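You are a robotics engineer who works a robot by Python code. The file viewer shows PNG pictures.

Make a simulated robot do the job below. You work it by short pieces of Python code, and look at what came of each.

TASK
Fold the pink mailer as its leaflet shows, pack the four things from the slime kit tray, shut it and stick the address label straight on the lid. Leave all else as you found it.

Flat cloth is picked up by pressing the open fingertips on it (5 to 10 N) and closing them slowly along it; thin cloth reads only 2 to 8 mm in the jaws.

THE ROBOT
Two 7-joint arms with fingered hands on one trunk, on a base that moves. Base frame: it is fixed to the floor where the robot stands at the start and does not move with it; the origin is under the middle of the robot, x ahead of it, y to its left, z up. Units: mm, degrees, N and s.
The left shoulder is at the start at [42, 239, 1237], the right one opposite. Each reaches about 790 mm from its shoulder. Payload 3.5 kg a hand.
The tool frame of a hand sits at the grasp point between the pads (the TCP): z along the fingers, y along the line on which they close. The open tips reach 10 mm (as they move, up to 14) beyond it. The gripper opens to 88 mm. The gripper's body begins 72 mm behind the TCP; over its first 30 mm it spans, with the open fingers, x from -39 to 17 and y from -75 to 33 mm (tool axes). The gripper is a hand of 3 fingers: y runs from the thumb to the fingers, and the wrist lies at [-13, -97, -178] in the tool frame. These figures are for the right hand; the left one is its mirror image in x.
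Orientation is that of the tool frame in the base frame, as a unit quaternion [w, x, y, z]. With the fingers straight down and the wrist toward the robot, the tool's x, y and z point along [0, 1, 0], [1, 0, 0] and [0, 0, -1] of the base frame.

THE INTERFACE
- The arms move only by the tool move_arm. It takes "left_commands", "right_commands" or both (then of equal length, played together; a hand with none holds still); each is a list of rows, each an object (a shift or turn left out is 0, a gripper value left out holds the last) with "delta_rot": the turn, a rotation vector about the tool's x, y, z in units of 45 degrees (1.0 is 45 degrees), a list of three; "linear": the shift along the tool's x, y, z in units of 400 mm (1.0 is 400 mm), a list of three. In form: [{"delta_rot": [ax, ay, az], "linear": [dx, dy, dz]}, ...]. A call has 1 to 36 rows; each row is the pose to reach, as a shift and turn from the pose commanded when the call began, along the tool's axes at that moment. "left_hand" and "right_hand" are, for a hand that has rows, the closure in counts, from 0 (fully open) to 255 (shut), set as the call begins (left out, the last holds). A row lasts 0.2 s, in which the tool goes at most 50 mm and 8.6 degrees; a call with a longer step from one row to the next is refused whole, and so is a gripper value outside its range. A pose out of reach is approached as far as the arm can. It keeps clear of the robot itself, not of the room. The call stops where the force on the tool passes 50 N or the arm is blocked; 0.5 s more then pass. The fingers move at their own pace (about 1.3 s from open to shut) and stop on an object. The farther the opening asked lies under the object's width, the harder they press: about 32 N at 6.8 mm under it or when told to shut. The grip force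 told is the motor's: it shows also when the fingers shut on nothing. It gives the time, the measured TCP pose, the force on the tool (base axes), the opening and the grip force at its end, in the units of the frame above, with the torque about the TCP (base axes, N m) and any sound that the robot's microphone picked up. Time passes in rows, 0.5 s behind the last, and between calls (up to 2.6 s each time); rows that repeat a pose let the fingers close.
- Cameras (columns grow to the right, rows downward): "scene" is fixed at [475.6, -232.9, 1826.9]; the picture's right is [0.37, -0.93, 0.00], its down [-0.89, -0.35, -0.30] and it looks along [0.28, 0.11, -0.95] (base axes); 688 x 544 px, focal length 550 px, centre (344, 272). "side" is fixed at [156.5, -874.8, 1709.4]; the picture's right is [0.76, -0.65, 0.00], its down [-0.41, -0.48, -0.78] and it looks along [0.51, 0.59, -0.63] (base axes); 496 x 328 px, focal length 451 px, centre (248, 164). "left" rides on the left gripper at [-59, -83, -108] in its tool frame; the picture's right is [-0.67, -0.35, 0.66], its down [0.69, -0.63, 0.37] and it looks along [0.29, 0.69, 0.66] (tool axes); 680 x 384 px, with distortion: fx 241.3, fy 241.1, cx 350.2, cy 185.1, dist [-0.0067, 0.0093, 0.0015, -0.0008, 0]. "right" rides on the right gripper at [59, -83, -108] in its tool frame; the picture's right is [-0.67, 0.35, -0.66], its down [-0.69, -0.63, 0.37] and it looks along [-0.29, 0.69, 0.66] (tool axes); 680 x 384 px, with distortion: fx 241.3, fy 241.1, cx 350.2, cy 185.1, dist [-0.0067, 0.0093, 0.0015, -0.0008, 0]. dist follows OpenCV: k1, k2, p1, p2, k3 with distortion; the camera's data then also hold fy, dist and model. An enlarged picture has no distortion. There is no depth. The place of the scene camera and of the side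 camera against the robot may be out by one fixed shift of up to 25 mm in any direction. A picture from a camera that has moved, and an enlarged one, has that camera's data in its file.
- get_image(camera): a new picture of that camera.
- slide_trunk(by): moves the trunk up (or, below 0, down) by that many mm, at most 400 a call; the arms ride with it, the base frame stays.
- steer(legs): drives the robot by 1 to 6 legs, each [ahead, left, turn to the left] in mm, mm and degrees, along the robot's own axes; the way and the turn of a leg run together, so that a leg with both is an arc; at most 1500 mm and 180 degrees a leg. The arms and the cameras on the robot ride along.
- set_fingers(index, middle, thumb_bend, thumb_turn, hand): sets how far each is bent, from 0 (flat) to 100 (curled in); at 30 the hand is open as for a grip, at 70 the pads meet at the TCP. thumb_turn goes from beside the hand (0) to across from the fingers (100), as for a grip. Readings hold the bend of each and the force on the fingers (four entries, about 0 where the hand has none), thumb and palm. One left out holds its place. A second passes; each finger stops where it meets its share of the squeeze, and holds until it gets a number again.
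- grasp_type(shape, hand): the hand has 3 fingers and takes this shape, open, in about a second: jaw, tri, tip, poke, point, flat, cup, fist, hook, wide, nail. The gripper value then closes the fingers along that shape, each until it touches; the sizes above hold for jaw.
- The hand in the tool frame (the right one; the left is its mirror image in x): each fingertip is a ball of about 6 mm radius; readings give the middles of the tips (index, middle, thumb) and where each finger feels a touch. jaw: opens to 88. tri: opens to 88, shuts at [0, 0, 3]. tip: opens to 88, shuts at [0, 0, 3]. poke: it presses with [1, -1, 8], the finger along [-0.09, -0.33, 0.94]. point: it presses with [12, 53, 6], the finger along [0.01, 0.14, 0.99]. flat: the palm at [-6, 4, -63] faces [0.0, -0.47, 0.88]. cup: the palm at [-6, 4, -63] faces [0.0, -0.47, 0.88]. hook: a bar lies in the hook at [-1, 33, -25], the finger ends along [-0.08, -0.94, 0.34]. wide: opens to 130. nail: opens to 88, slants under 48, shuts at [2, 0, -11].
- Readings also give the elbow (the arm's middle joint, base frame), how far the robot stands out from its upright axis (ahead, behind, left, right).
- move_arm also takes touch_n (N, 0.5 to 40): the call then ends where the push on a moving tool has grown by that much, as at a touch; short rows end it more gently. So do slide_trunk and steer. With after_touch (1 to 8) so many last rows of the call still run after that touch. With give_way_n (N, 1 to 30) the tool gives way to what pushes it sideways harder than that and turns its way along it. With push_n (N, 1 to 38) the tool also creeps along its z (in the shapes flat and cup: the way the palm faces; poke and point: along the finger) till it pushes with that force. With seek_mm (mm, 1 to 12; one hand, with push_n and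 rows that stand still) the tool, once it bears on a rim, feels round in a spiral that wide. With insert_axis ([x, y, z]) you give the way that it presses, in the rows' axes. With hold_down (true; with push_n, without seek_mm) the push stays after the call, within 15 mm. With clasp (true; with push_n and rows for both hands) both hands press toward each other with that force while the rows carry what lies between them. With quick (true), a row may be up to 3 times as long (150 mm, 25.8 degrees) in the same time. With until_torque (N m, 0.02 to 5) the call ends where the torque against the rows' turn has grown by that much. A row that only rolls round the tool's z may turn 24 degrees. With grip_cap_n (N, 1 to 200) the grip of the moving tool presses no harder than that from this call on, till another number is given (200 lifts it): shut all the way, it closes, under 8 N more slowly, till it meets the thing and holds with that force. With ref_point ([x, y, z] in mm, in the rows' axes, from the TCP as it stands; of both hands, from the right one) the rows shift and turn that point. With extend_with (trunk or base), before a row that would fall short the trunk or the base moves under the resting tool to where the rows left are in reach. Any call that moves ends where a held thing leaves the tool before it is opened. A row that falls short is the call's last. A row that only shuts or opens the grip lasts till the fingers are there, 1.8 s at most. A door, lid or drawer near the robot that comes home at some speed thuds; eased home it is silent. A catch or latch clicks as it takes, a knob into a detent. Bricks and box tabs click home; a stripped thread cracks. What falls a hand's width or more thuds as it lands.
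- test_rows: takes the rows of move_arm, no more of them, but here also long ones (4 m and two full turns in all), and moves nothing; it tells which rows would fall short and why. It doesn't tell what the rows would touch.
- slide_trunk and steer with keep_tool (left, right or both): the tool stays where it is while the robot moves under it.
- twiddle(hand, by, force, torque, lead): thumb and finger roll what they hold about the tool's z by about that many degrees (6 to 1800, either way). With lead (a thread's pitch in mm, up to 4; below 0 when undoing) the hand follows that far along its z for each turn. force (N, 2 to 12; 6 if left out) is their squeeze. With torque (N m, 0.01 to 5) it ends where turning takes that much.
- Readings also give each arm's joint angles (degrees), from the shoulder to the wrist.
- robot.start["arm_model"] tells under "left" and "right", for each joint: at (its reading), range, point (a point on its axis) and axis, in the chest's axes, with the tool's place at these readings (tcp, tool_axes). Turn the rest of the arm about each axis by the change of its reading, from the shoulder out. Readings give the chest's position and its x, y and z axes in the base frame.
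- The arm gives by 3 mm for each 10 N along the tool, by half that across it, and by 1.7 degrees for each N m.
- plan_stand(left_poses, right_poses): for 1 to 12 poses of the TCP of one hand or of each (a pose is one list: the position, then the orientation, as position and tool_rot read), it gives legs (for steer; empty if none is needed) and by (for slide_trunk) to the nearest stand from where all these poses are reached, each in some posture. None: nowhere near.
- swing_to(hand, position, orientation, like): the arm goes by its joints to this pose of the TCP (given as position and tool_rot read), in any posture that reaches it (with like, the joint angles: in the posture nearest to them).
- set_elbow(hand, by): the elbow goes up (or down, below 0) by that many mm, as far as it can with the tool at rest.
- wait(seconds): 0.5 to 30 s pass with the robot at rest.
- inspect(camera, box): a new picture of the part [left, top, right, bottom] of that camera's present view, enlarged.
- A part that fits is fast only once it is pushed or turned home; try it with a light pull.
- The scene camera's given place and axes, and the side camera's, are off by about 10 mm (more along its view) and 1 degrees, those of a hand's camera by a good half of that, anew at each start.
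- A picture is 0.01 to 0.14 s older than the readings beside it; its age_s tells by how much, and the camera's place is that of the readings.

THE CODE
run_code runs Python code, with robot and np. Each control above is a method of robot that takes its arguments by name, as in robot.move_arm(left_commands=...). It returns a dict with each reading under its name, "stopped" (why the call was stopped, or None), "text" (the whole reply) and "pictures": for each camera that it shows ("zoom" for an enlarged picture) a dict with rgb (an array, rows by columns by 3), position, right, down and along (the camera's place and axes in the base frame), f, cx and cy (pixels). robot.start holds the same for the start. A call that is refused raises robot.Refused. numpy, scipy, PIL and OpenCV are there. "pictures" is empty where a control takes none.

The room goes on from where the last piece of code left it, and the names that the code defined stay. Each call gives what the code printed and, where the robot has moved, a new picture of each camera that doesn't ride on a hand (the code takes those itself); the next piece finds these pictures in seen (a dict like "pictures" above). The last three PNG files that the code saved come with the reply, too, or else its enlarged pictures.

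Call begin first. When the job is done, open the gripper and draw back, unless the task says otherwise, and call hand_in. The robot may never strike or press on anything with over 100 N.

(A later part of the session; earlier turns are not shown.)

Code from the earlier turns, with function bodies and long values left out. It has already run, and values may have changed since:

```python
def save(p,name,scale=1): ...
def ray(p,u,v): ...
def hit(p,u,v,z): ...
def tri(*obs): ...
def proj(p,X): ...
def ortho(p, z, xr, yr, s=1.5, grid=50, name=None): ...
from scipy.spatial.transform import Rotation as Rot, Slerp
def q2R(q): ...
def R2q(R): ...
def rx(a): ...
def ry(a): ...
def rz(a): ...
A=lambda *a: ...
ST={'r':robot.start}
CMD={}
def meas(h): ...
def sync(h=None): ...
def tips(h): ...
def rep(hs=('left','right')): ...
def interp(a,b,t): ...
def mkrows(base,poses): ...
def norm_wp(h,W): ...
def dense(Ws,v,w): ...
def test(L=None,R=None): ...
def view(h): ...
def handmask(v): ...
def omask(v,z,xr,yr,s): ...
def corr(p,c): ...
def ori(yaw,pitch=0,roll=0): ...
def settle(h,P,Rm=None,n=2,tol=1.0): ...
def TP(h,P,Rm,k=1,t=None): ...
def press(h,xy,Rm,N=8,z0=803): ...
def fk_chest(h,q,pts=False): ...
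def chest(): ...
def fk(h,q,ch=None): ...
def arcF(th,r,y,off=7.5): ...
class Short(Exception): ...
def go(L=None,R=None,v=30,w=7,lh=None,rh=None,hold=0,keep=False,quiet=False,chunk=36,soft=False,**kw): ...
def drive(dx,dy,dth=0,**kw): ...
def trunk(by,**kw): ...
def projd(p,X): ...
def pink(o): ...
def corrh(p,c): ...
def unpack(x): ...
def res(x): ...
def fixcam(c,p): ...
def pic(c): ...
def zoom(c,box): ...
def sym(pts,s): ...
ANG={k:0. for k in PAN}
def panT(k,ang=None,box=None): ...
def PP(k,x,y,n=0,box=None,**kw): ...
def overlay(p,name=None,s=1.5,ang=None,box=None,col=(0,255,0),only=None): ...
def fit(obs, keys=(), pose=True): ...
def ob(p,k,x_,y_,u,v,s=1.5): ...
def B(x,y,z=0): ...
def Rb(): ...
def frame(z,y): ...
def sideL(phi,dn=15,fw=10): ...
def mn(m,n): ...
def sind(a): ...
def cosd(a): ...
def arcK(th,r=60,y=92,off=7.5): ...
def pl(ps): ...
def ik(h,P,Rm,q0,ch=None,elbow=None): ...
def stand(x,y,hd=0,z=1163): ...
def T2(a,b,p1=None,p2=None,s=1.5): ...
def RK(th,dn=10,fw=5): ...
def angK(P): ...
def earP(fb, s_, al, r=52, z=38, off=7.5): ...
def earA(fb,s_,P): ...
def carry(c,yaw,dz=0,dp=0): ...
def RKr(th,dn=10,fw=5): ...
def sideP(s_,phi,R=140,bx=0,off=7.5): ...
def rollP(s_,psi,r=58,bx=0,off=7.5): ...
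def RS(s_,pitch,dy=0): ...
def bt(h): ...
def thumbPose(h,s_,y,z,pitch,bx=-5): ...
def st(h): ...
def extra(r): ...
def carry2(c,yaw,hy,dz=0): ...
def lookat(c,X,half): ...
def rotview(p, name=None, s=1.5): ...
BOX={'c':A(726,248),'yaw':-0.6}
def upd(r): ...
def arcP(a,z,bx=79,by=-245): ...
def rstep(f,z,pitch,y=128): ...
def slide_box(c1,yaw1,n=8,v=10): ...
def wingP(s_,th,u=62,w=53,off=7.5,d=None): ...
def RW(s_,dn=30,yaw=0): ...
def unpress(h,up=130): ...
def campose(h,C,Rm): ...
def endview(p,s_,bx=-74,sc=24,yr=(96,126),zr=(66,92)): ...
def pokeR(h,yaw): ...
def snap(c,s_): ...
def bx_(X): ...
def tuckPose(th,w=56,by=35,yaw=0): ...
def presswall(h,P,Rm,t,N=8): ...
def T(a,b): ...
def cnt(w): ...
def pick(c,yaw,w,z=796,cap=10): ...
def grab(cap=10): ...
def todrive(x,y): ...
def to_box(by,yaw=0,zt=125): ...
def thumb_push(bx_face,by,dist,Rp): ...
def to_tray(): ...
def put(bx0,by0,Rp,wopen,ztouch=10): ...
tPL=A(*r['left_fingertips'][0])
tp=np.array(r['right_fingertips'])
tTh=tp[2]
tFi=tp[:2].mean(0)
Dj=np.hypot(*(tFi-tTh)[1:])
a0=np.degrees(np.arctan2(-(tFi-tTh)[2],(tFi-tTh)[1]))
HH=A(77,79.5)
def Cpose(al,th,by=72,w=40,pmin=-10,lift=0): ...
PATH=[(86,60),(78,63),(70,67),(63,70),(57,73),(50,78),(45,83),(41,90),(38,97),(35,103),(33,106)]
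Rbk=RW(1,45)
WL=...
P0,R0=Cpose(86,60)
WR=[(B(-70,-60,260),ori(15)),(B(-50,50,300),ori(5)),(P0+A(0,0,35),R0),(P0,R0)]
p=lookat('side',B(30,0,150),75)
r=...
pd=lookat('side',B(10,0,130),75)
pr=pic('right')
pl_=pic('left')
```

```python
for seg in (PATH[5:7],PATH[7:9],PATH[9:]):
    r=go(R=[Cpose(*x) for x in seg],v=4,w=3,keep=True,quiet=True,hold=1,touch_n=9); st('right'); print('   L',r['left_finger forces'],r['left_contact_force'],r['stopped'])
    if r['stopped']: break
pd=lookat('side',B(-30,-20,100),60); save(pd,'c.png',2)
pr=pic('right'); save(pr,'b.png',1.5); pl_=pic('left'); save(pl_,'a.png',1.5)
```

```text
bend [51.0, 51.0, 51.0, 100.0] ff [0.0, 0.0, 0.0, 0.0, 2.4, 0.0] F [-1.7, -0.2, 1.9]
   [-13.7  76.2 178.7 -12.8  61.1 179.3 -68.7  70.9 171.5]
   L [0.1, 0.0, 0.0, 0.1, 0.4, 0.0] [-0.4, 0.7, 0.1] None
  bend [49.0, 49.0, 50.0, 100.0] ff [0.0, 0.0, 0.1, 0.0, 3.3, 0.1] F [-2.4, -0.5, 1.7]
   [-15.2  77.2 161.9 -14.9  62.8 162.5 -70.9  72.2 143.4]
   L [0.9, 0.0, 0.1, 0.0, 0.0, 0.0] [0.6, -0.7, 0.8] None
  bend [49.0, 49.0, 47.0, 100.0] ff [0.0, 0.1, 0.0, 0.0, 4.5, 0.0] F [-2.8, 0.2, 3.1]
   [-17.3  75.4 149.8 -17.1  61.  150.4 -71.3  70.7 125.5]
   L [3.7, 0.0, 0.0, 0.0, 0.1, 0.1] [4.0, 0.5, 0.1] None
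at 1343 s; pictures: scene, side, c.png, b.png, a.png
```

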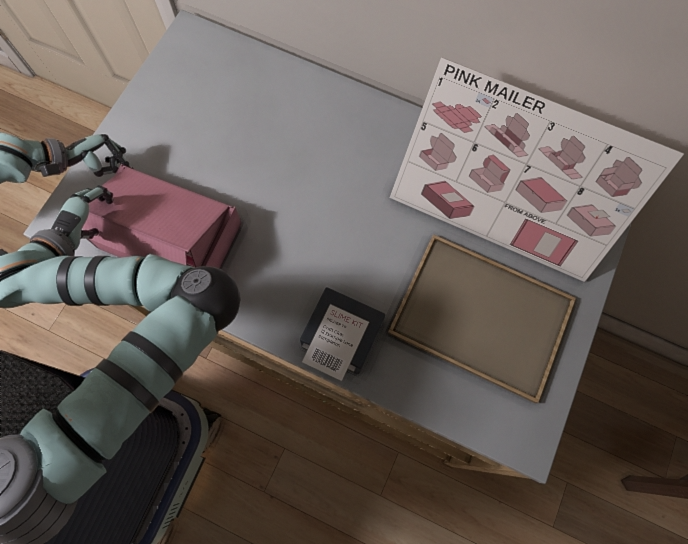

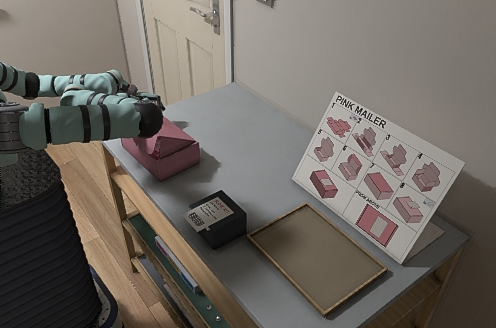

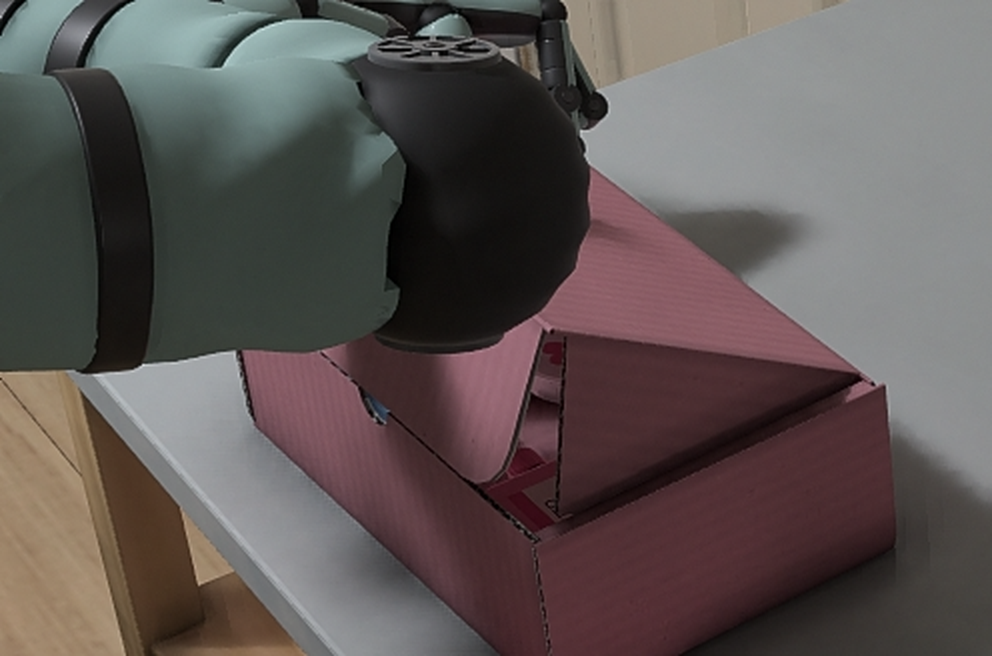

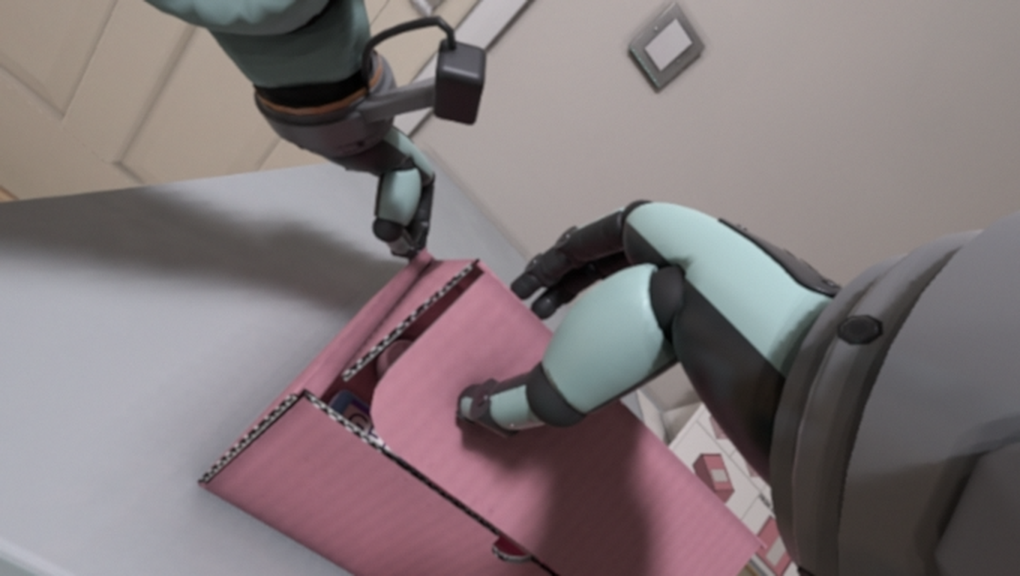

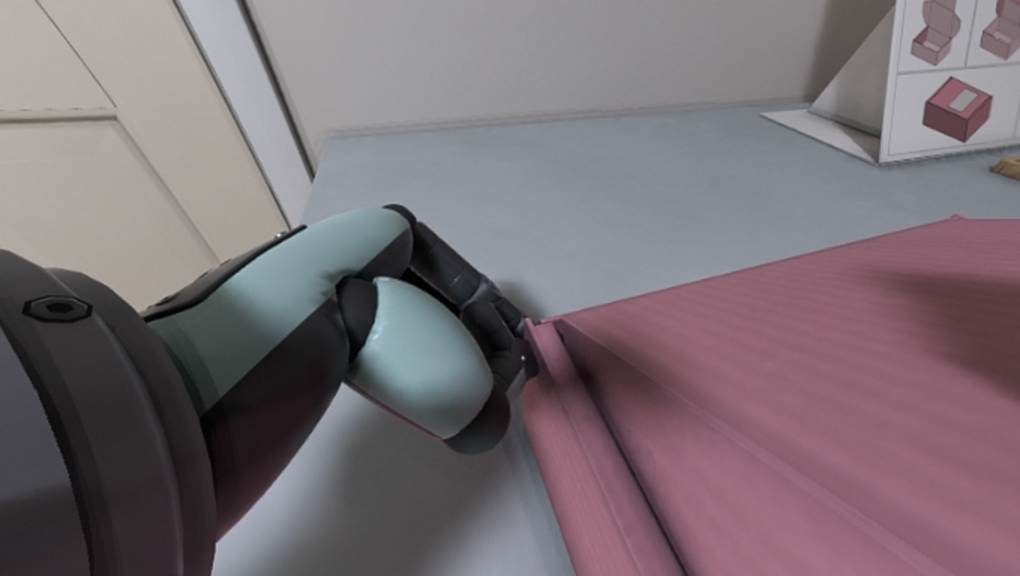

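```python
p1=zoom('right',[215,255,295,315]); save(p1,'a.png',1.5)
p2=lookat('side',B(-74,-90,84),14); save(p2,'b.png',2)
p3=zoom('right',[305,335,385,384]); save(p3,'c.png',1.5)
```

```text
at 1343 s; pictures: a.png, b.png, c.png
```

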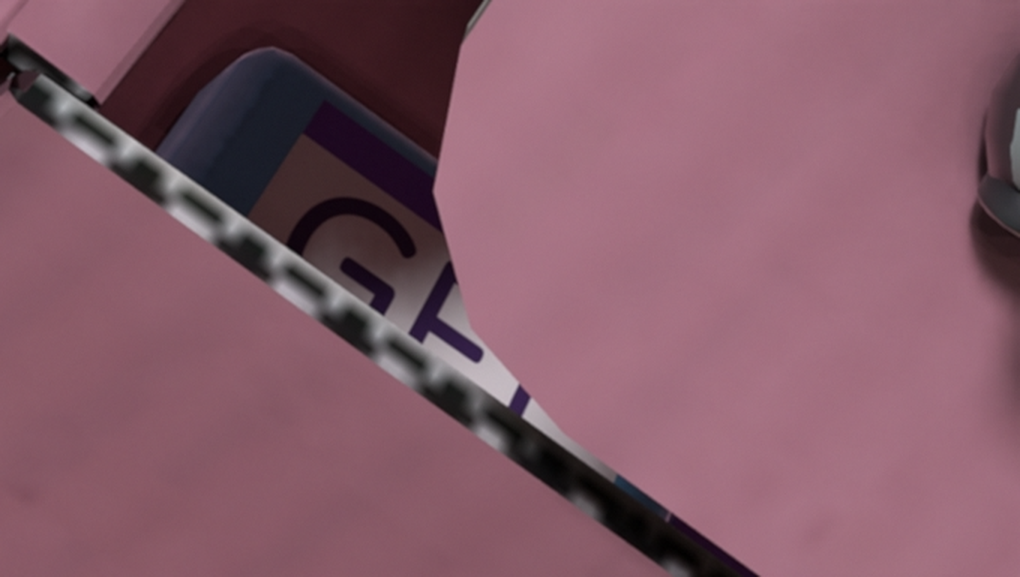

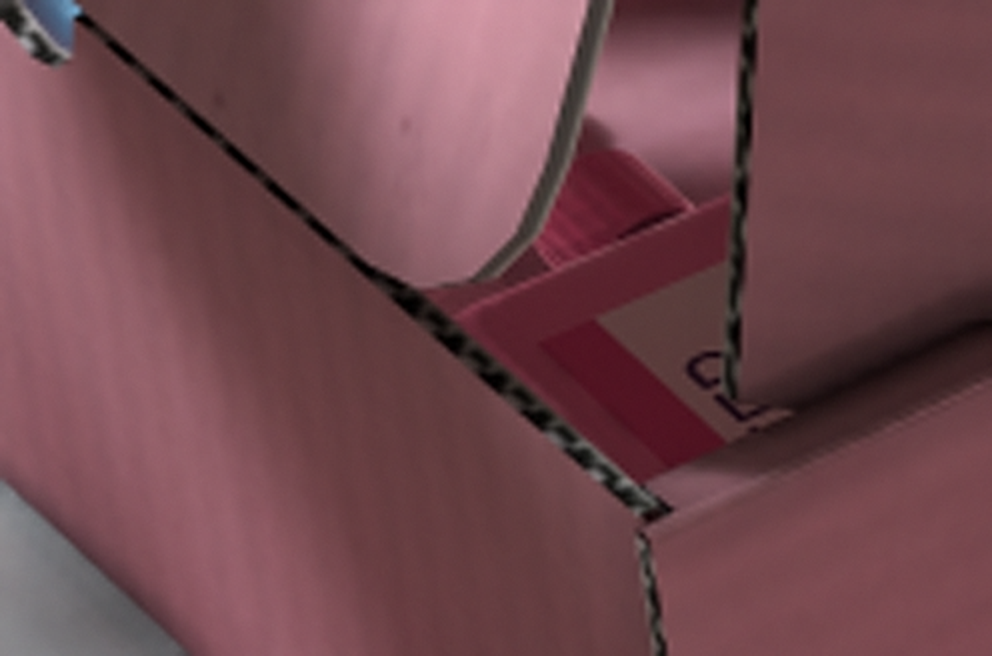

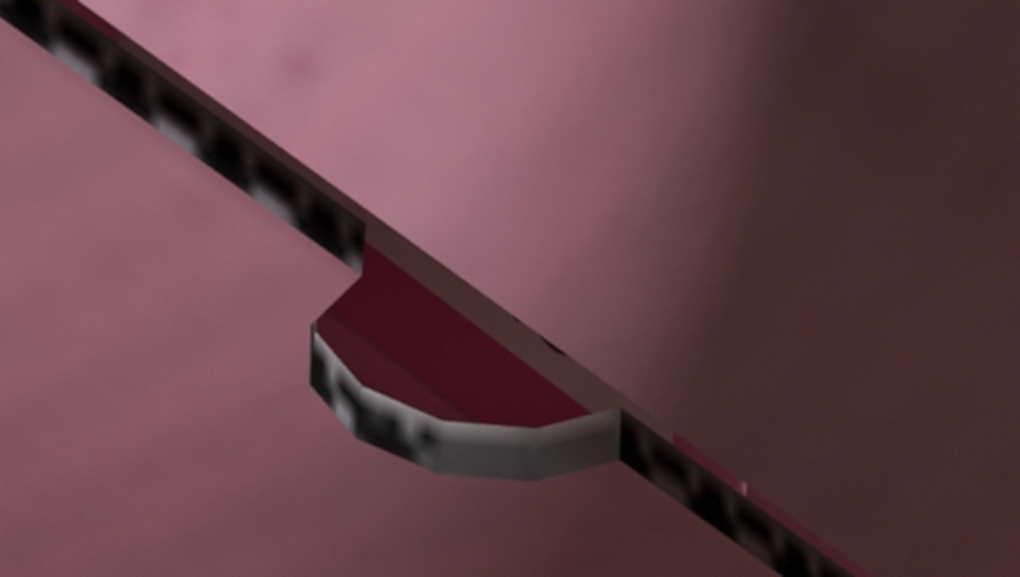

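```python
ANG.update(lid=57,tuck=100,WL=89,WR=89)
fit([ob(pr,'lid',305.5,107,477,261),ob(pr,'lid',305.5,-107,766,546),ob(pr,'OL',-78,198,302,392),ob(pr,'OL',-78,118,199,483),
     ob(pd,'lid',305.5,-107,545,331,2),ob(pd,'OR',-78,-198,536,541,2),ob(pd,'OR',78,-198,885,385,2),ob(pd,'OR',78,-118,895,546,2),ob(pd,'K',155.5,-116,870,383,2),
     ob(p1,'tuck',379,85,565,436),ob(p2,'tuck',379,-85,385,280,2),ob(p3,'F',-155,15,364,248),ob(p3,'F',-155,-15,619,434)],['lid','K','tuck','F'],True)
print('tip',bx_(PP('tuck',379,0)),'crease',bx_(PP('lid',305.5,0)),'wall',bx_(PP('F',-155,30)),'hinge',bx_(PP('K',155.5,0)))
print(bt('right').ravel(),bt('left')[0])
overlay(pr,'a.png',only=['base','F','K','lid','tuck','WL','OL']); overlay(pd,'b.png',s=2,only=['base','F','K','lid','tuck','WR','OR']);
```

```text
box [741.7 219.9] yaw -0.4 {'lid': np.float64(56.3), 'K': np.float64(92.1), 'tuck': np.float64(95.5), 'F': np.float64(91.1)} res [ 2.1 -0.8  1.5  1.1 -0.4 -0.3 -0.5  0.6  2.9 -0.5 -0.2  0.3  0.1 -1.6  0.9 -1.   1.7  0.9 -4.1 -1.5 -0.7  0.9 -2.9 -2.7  3.9  2.2]
tip [-85.9  -0.   92.3] crease [-53.5   0.  158.2] wall [-75.4  30.   79. ] hinge [74.2  0.  79.4]
[-20.2  75.8 149.8 -19.9  61.4 150.4 -74.1  70.6 125.5] [ 80.6 111.1  59.8]
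at 1343 s; pictures: a.png, b.png
```

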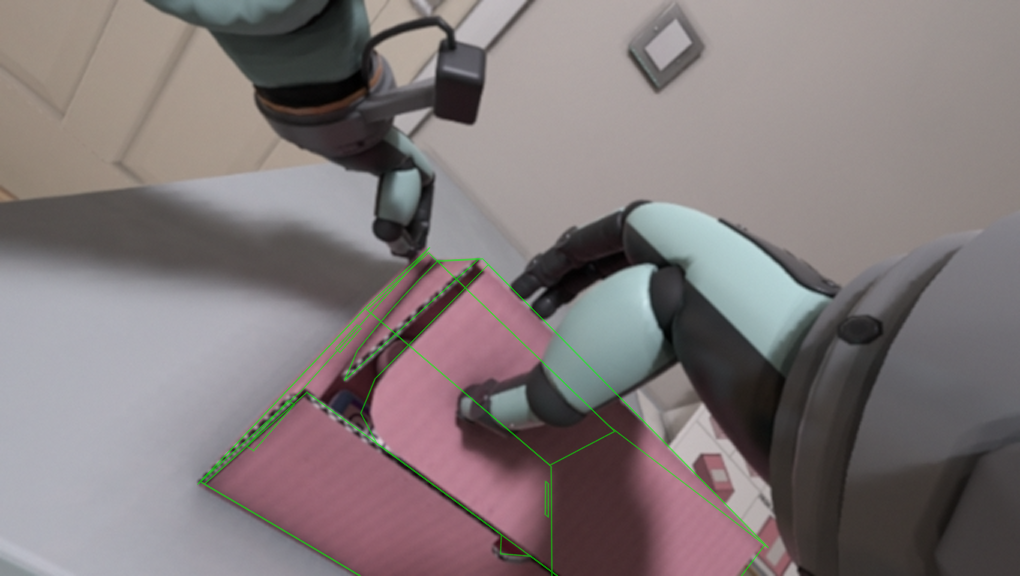

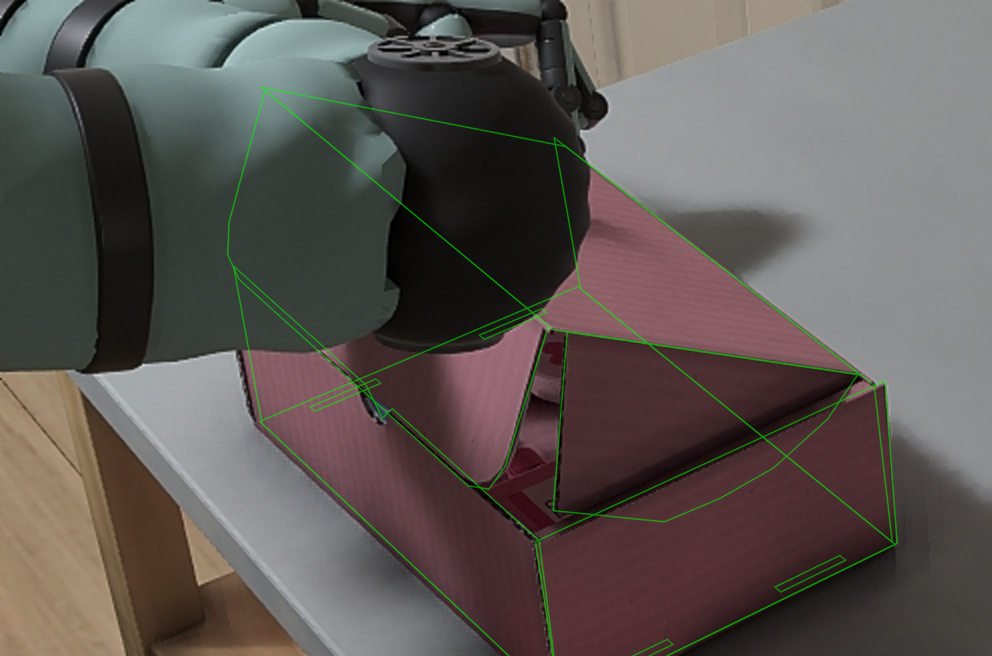

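```python
Pc,Rc=CMD['right']
r=go(R=(Pc+Rb()@A(8.5,0,-1.5),Rc),v=2,keep=True,quiet=True,hold=2,touch_n=6); st('right'); print('   L',r['left_finger forces'],bt('left')[0],r['stopped'])
p1=zoom('right',[200,250,290,310]); save(p1,'a.png',1.5)
p2=lookat('side',B(-60,-100,100),24); save(p2,'b.png',2)
pr=pic('right'); save(pr,'c.png',1.5)
```

```text
bend [49.0, 49.0, 48.0, 100.0] ff [0.1, 0.1, 0.1, 0.0, 4.7, 0.1] F [-4.1, 0.0, 2.5]
   [-11.3  76.3 148.9 -11.   61.9 149.6 -64.8  70.8 124.3]
   L [3.0, 0.0, 0.0, 0.0, 0.1, 0.0] [ 81.8 108.9  59. ] None
at 1345 s; pictures: scene, side, a.png, b.png, c.png
```

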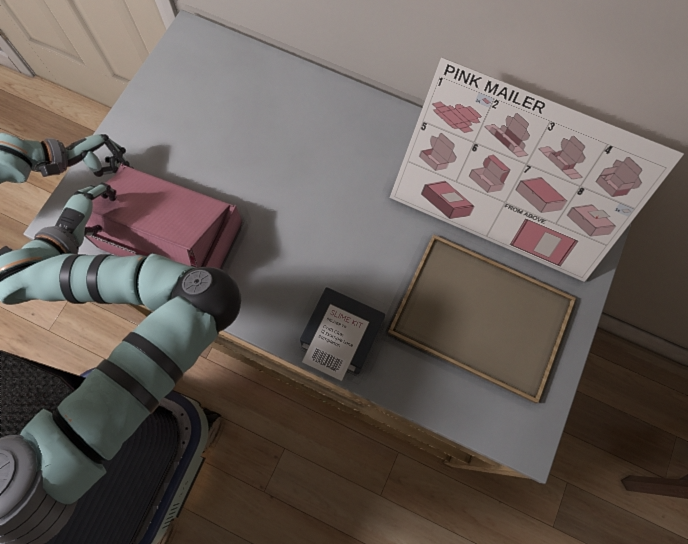

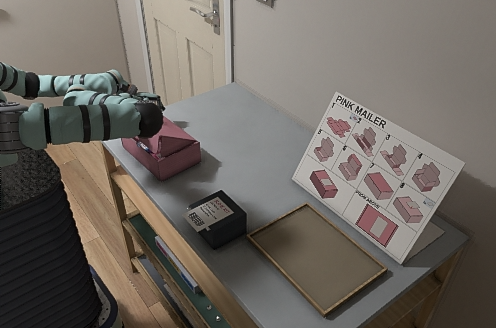

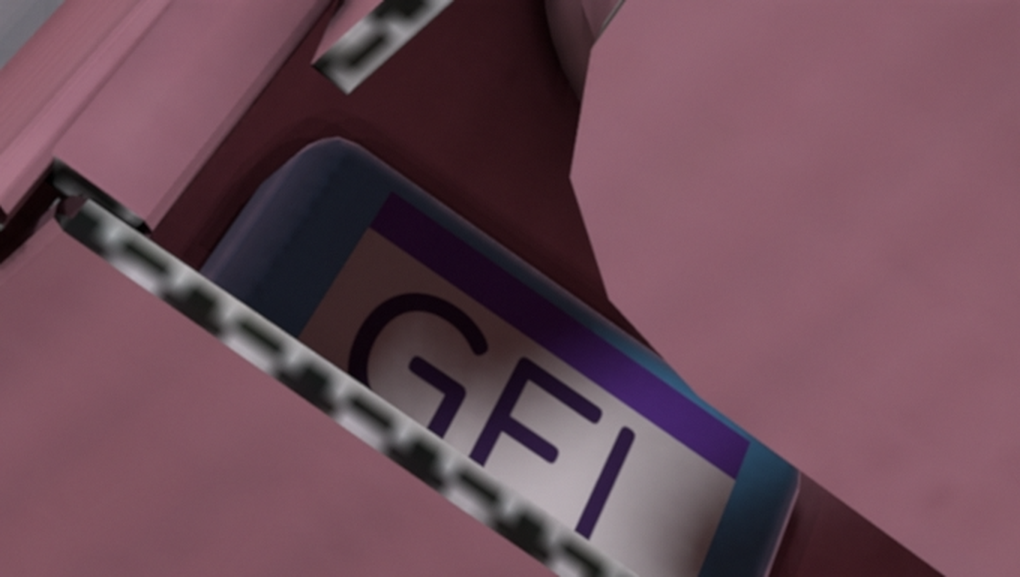

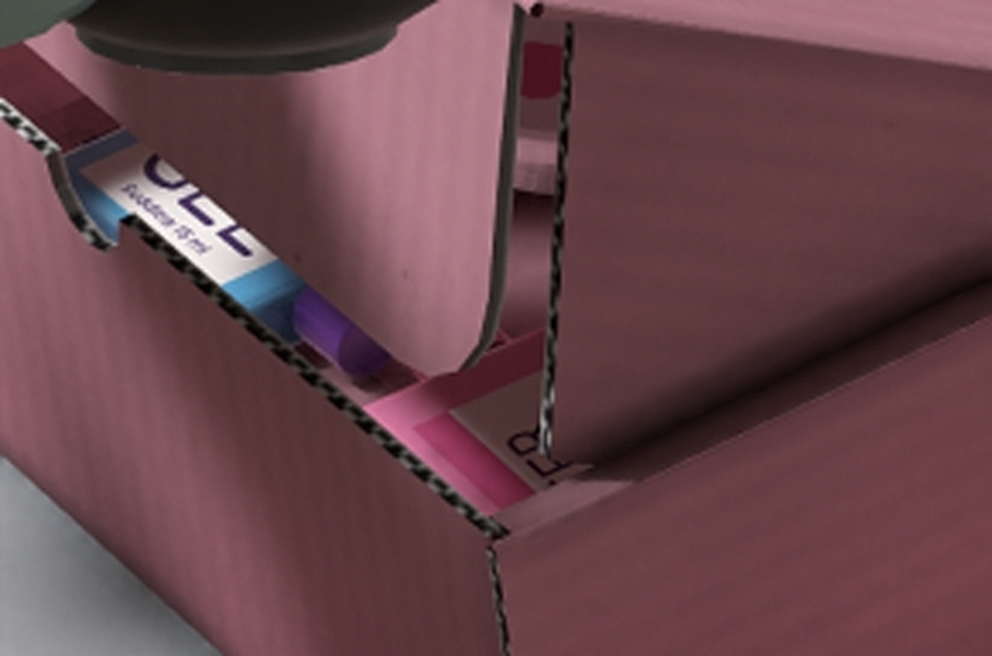

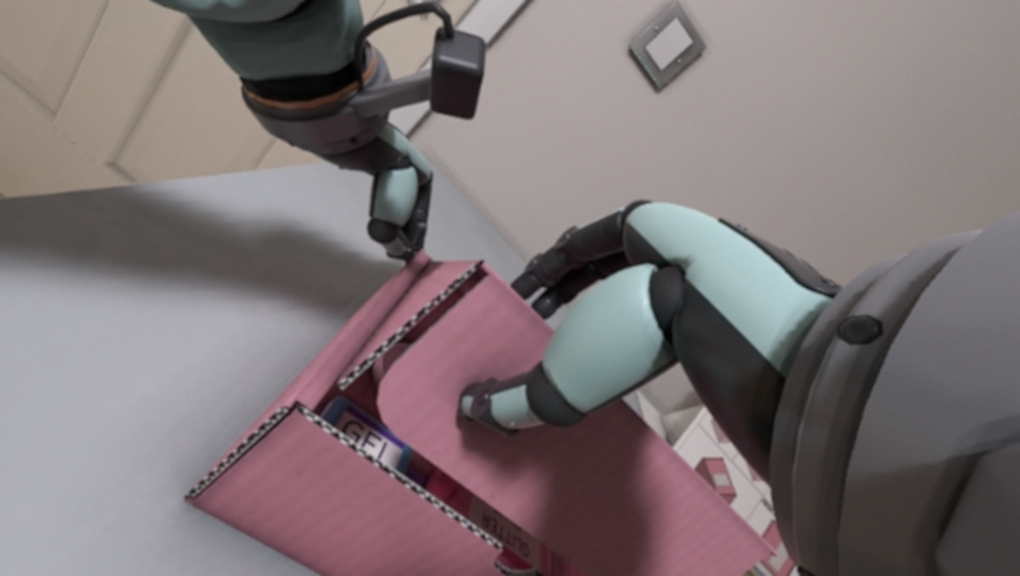

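```python
Hc=B(74.2,0,79.4); ay=Rb()@A(0,1,0)
def rotH(P,Rm,deg):
    Q=Rot.from_rotvec(-ay*np.radians(deg)).as_matrix(); return (Hc+Q@(P-Hc),Q@Rm)
Pc,Rc=CMD['right']; print(bx_(Pc),bx_(rotH(Pc,Rc,7)[0]))
r=go(R=[rotH(Pc,Rc,d) for d in (3.5,7)],v=3,w=2,keep=True,quiet=True,hold=1,touch_n=5); st('right'); print('   L',r['left_finger forces'],r['stopped'])
p2=lookat('side',B(-60,-100,100),24); save(p2,'b.png',2)
if not r['stopped']:
    r=go(R=[rotH(Pc,Rc,d) for d in (10,12.5)],v=3,w=2,keep=True,quiet=True,hold=1,touch_n=5); st('right'); print('   L',r['left_finger forces'],r['stopped'])
p2=lookat('side',B(-60,-100,100),24); save(p2,'a.png',2)
pr=pic('right'); save(pr,'c.png',1.5)
```

```text
[-36.6  72.  138.5] [-42.9  72.  124.5]
  bend [49.0, 49.0, 48.0, 100.0] ff [0.0, 0.1, 0.1, 0.1, 3.4, 0.0] F [-3.0, -1.4, 1.6]
   [-19.6  77.  138.  -19.4  62.6 138.6 -69.9  71.4 107.3]
   L [3.6, 0.0, 0.0, 0.0, 0.0, 0.0] None
  bend [49.0, 49.0, 49.0, 99.0] ff [0.0, 0.1, 0.0, 0.1, 3.3, 0.0] F [-3.8, -0.7, 1.2]
   [-25.7  76.9 128.5 -25.6  62.5 129.2 -72.3  71.7  93. ]
   L [2.2, 0.0, 0.1, 0.0, 0.0, 0.0] None
at 1349 s; pictures: scene, side, b.png, a.png, c.png
```

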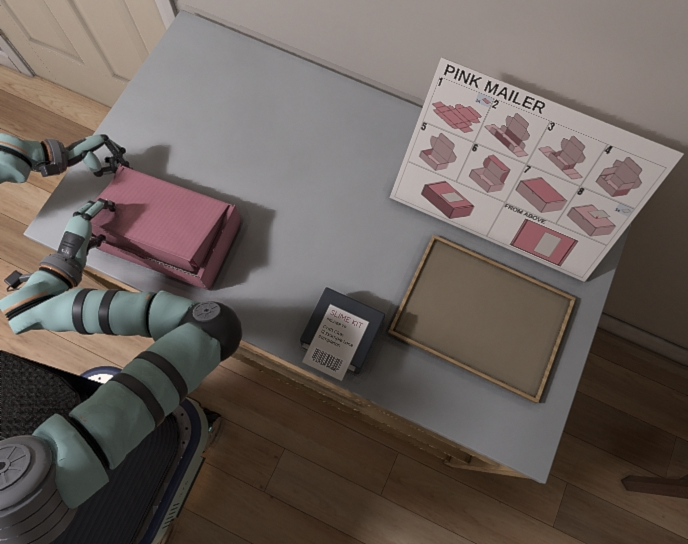

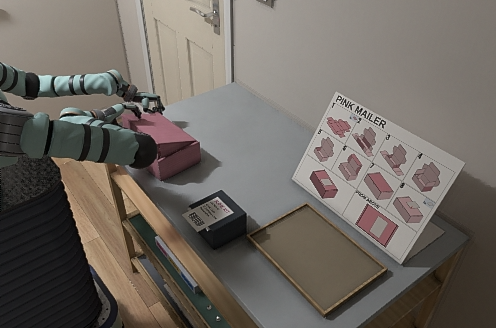

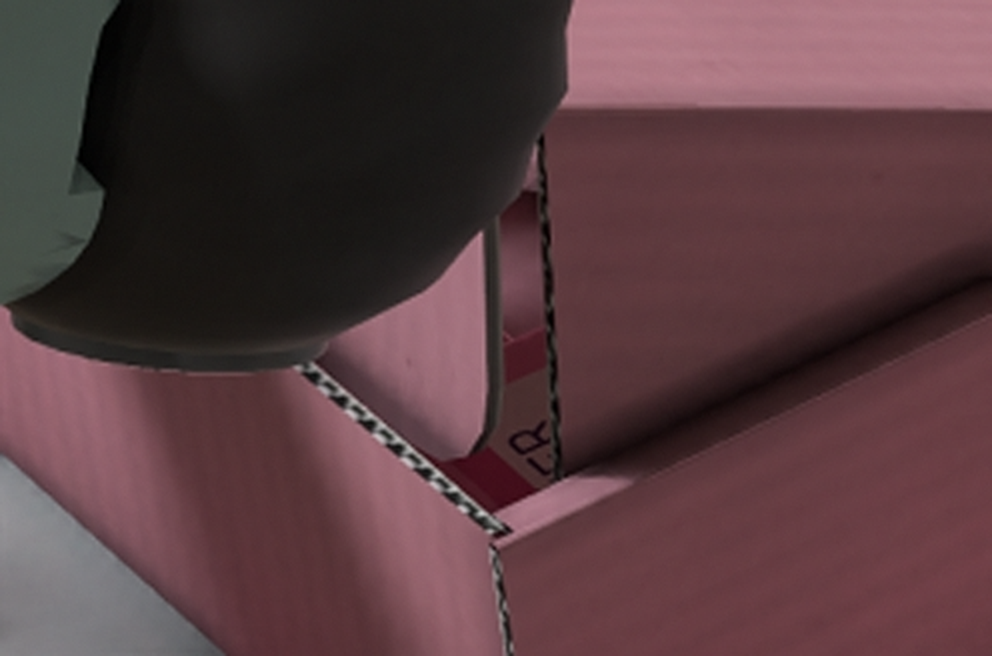

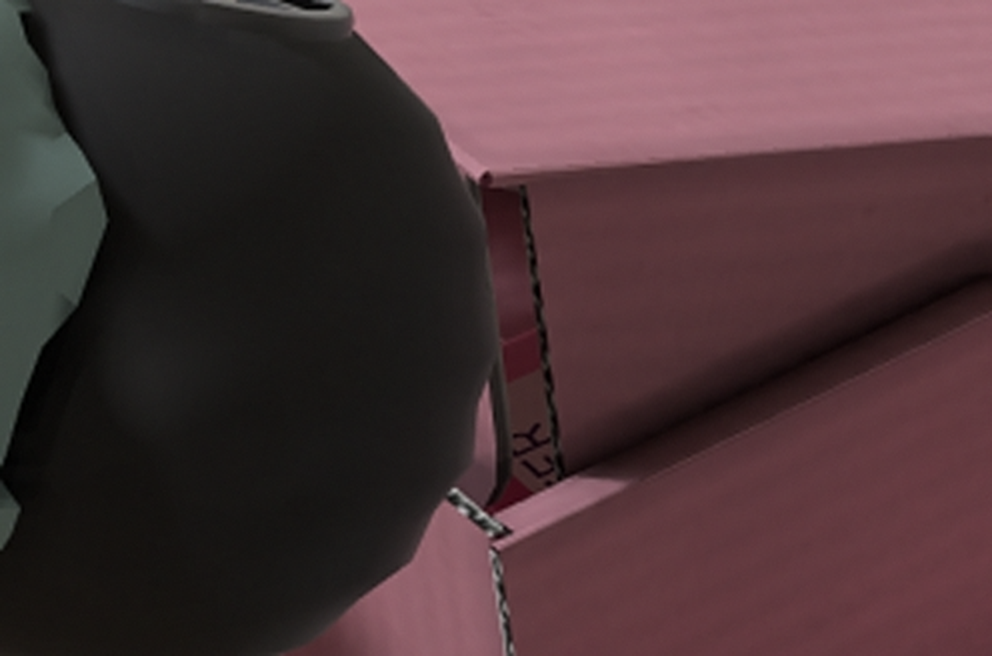

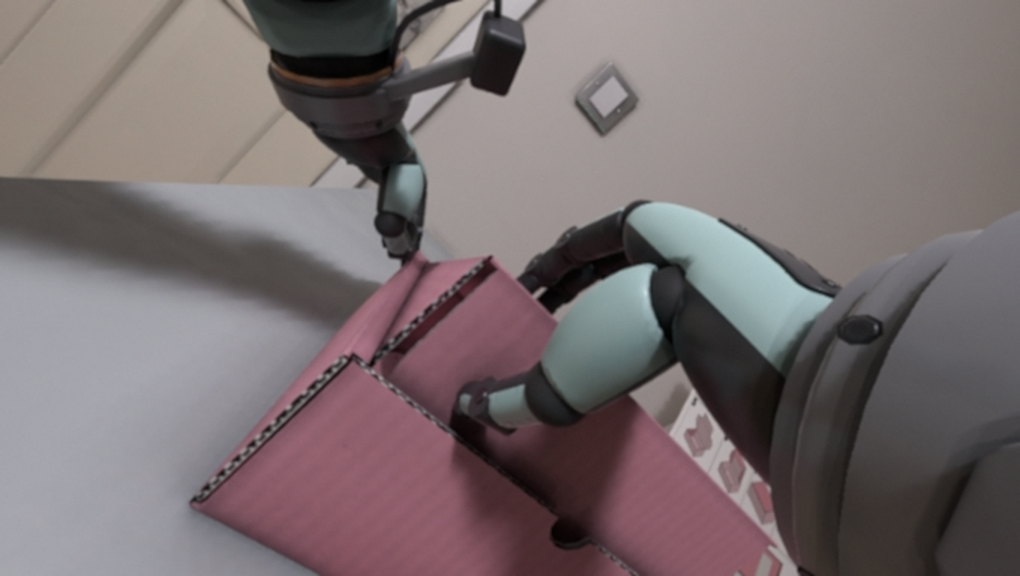

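```python
import inspect as _ins
rep()
print(BOX, ANG)
p=zoom('scene',[55,80,275,300]); save(p,'a.png')
p2=lookat('side',B(-40,0,70),60); save(p2,'b.png')
p3=pic('right'); save(p3,'c.png',2)
```

```text
left p [822.4 332.5 838.3] err [ 0.7 -0.7  1.5] rerr 0.5 F [ 2.2  0.4 -0.7] w 0.0 ff [2.2, 0.0, 0.1, 0.0, 0.0, 0.0]
right p [691.9 292.  893.1] err [-3.5 -0.2  1. ] rerr 0.4 F [-3.8 -0.7  1.2] w 46.7 ff [0.0, 0.1, 0.0, 0.1, 3.3, 0.0]
{'c': array([741.7, 219.9]), 'yaw': np.float64(-0.3799530159093101)} {'base': 0.0, 'F': np.float64(91.14106651091706), 'K': np.float64(92.05448017742445), 'lid': np.float64(56.26973788381013), 'tuck': np.float64(95.46233495036454), 'FL': 90, 'KL': 90, 'WL': 89, 'OL': 90, 'SL': 90, 'IL': 90, 'FR': 90, 'KR': 90, 'WR': 89, 'OR': 90, 'SR': 90, 'IR': 90}
at 1349 s; pictures: a.png, b.png, c.png
```

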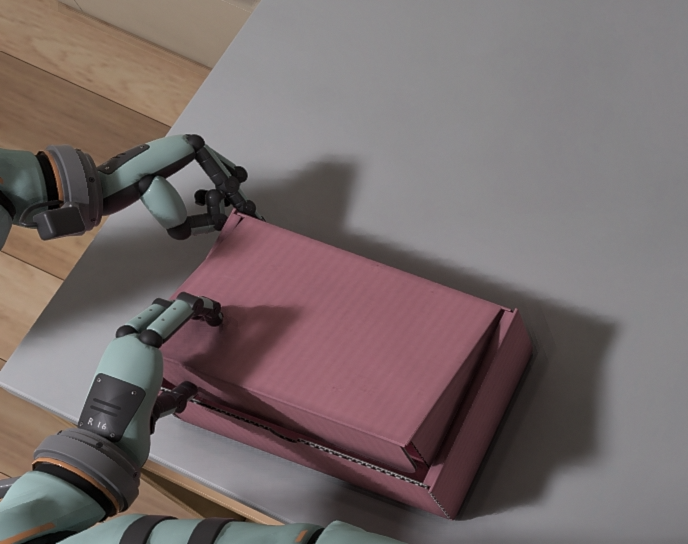

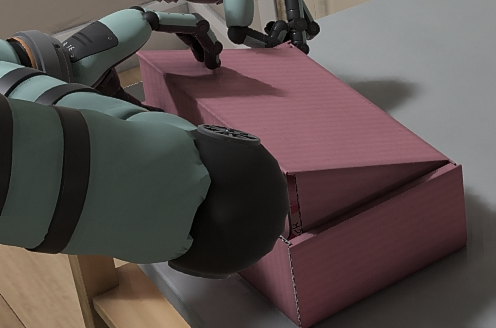

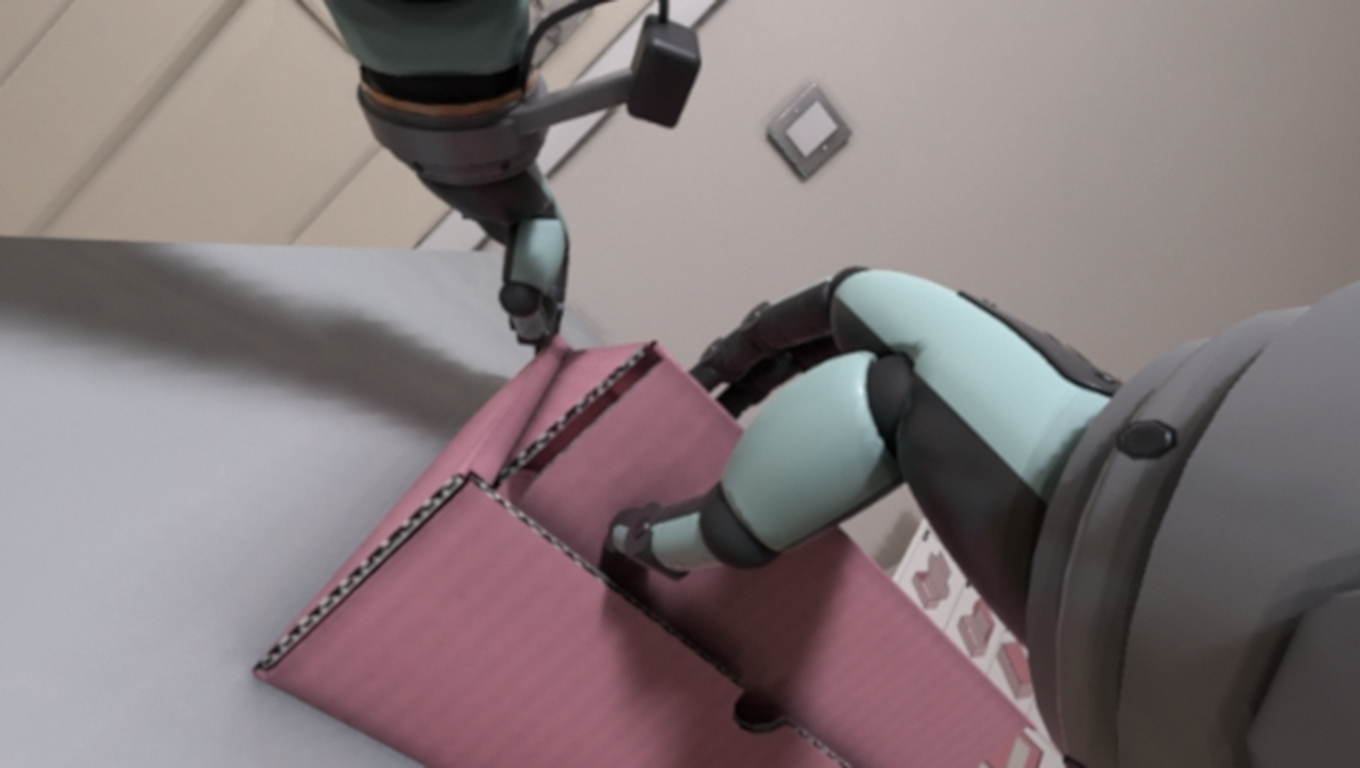

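```python
print(CMD['right'])
print(tTh,tFi)
print(bt('right'))
print(ST['r'].keys())
print(ST['r']['text'])
```

```text
(array([695.4, 292.2, 892.1]), array([[-0. ,  0.8,  0.6],
       [ 1. ,  0. ,  0. ],
       [-0. ,  0.6, -0.8]]))
[  0.2 -29.2   2.9] [-2.3 28.9  3.2]
[[-25.7  76.9 128.5]
 [-25.6  62.5 129.2]
 [-72.3  71.7  93. ]]
dict_keys(['stopped', 'text', 'time', 'left_position', 'left_tool_rot', 'left_contact_force', 'left_torque', 'left_gripper_width', 'left_gripper_force', 'left_shape', 'left_bend', 'left_finger forces', 'left_fingertips', 'left_touch', 'left_joint angles', 'left_elbow', 'right_position', 'right_tool_rot', 'right_contact_force', 'right_torque', 'right_gripper_width', 'right_gripper_force', 'right_shape', 'right_bend', 'right_finger forces', 'right_fingertips', 'right_touch', 'right_joint angles', 'right_elbow', "right joints allow a turn about the tool's z of", 'trunk travel left (down, up)', 'robot x, y, heading', 'stands out', 'chest position', 'chest axes', 'pictures'])
time: 1348.7
left_position: [822.4, 332.5, 838.3]
left_tool_rot: [0.275, 0.65, 0.655, -0.27]
left_contact_force: [2.2, 0.4, -0.7]
left_torque: [0.01, 0.01, -0.02]
left_gripper_width: 0.0
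left_gripper_force: 0.1
left_shape: poke
left_bend: [71.0, 93.0, 100.0, 100.0]
left_finger forces: [2.2, 0.0, 0.1, 0.0, 0.0, 0.0]
left_fingertips: [[-1.8, 0.7, 1.9], [7.9, -2.6, -38.6], [-4.4, -3.1, -34.0]]
left_touch: [[-1.9, -5.6, 1.6], -, -]
left_joint angles: [44.6, 31.4, -38.7, 89.9, 54.0, -48.8, 77.9]
left_elbow: [510.1, 662.0, 939.5]
right_position: [691.9, 292.0, 893.1]
right_tool_rot: [0.223, 0.668, 0.673, 0.225]
right_contact_force: [-3.8, -0.7, 1.2]
right_torque: [0.02, 0.1, 0.04]
right_gripper_width: 46.7
right_gripper_force: 0.0
right_shape: jaw
right_bend: [49.0, 49.0, 49.0, 99.0]
right_finger forces: [0.0, 0.1, 0.0, 0.1, 3.3, 0.0]
right_fingertips: [[4.8, 28.3, 3.3], [-9.6, 28.7, 2.7], [0.3, -30.3, 3.6]]
right_touch: [-, -, [1.6, -25.9, 6.3]]
right_joint angles: [67.7, 31.2, -86.0, 124.5, 33.7, -133.0, 146.5]
right_elbow: [563.3, -3.5, 1010.0]
right joints allow a turn about the tool's z of: [70.0, -190.0]
trunk travel left (down, up): [-216.0, 238.0]
robot x, y, heading: [236.7, 318.3, -1.2]
stands out: [619.0, 264.0, 428.0, 376.0]
chest position: [254.8, 318.6, 1139.4]
chest axes: [[0.9881, -0.0204, -0.1526], [0.0206, 0.9998, -0.0004], [0.1526, -0.0027, 0.9883]]
at 1349 s; pictures: none, as the robot has not moved
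```

```python
def rotAbout(P,Rm,C,deg):
    Q=Rot.from_rotvec(ay*np.radians(deg)).as_matrix(); return (C+Q@(P-C),Q@Rm)
print(ay)
for i in range(4):
    P,Rm=CMD['right']; C=P+Rm@A(0.3,-29.2,3)
    go(R=rotAbout(P,Rm,C,3),keep=True,quiet=True,hold=1)
    ff=ST['r']['right_finger forces']; print(i,ff,ST['r']['right_contact_force'],bt('right').round(1).tolist())
    if ff[0]+ff[1]>1.0: break
```

```text
[0. 1. 0.]
0 [0.0, 0.1, 0.0, 0.1, 3.1, 0.0] [-2.4, -0.6, 0.7] [[-23.7, 77.5, 125.3], [-23.4, 63.1, 126.1], [-72.6, 72.1, 92.3]]
1 [0.7, 0.4, 0.1, 0.0, 2.7, 0.0] [-3.0, 0.6, 1.9] [[-22.5, 77.8, 123.9], [-22.2, 63.4, 124.6], [-72.9, 72.4, 93.2]]
at 1350 s; pictures: scene, side
```

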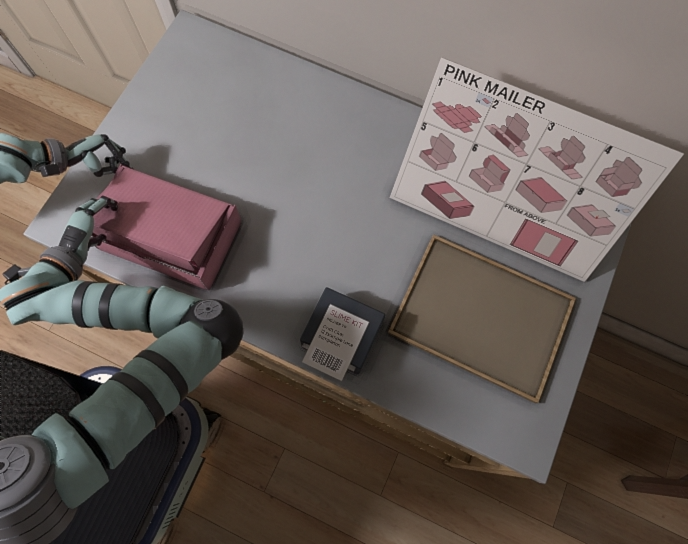

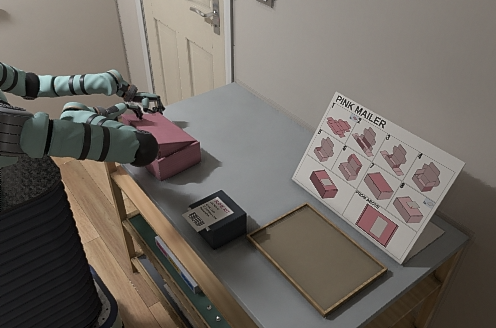

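```python
P,Rm=CMD['right']; C=P+Rm@A(-2.3,28.9,3.2)
W=[rotAbout(P,Rm,C,d) for d in (10,20,30,40)]
r=test(R=W); print(r['text'][:400])
if 'every row' in r['text']:
    for w_ in W:
        go(R=w_,keep=True,quiet=True,w=4,hold=1)
        ff=ST['r']['right_finger forces']; print(ff,ST['r']['right_contact_force'],ST['r']['left_finger forces'][0],bt('right').round(1).tolist())
p=zoom('scene',[55,80,275,300]); save(p,'a.png')
p3=pic('right'); save(p3,'c.png',2)
```

```text
every row is in reach
right fingertips at the last pose, as now bent (base frame): [[722.0, 297.0, 902.0], [722.0, 282.0, 902.0], [664.0, 291.0, 911.0]]
every row is in reach
right fingertips at the last pose, as now bent (base frame): [[722.0, 297.0, 902.0], [722.0, 282.0, 902.0], [664.0, 291.0, 911.0]]
[0.5, 3.1, 0.0, 0.1, 2.1, 0.0] [-1.5, -0.6, 2.1] 1.3 [[-21.0, 76.3, 123.3], [-18.4, 62.4, 123.2], [-75.9, 71.3, 101.7]]
[0.0, 1.4, 0.0, 0.1, 1.2, 0.1] [0.1, 0.3, 1.1] 1.0 [[-21.6, 75.3, 122.1], [-21.1, 61.0, 122.4], [-77.5, 69.7, 110.9]]
[0.0, 0.0, 0.0, 0.0, 0.0, 0.1] [-0.4, -0.7, -0.3] 0.5 [[-22.2, 76.0, 123.9], [-22.6, 62.4, 124.5], [-80.3, 70.4, 123.5]]
[0.1, 0.3, 0.1, 0.0, 0.0, 0.0] [0.2, -0.2, 0.6] 0.1 [[-21.2, 76.8, 121.6], [-20.8, 62.6, 121.5], [-78.5, 71.2, 131.3]]
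at 1355 s; pictures: scene, side, a.png, c.png
```

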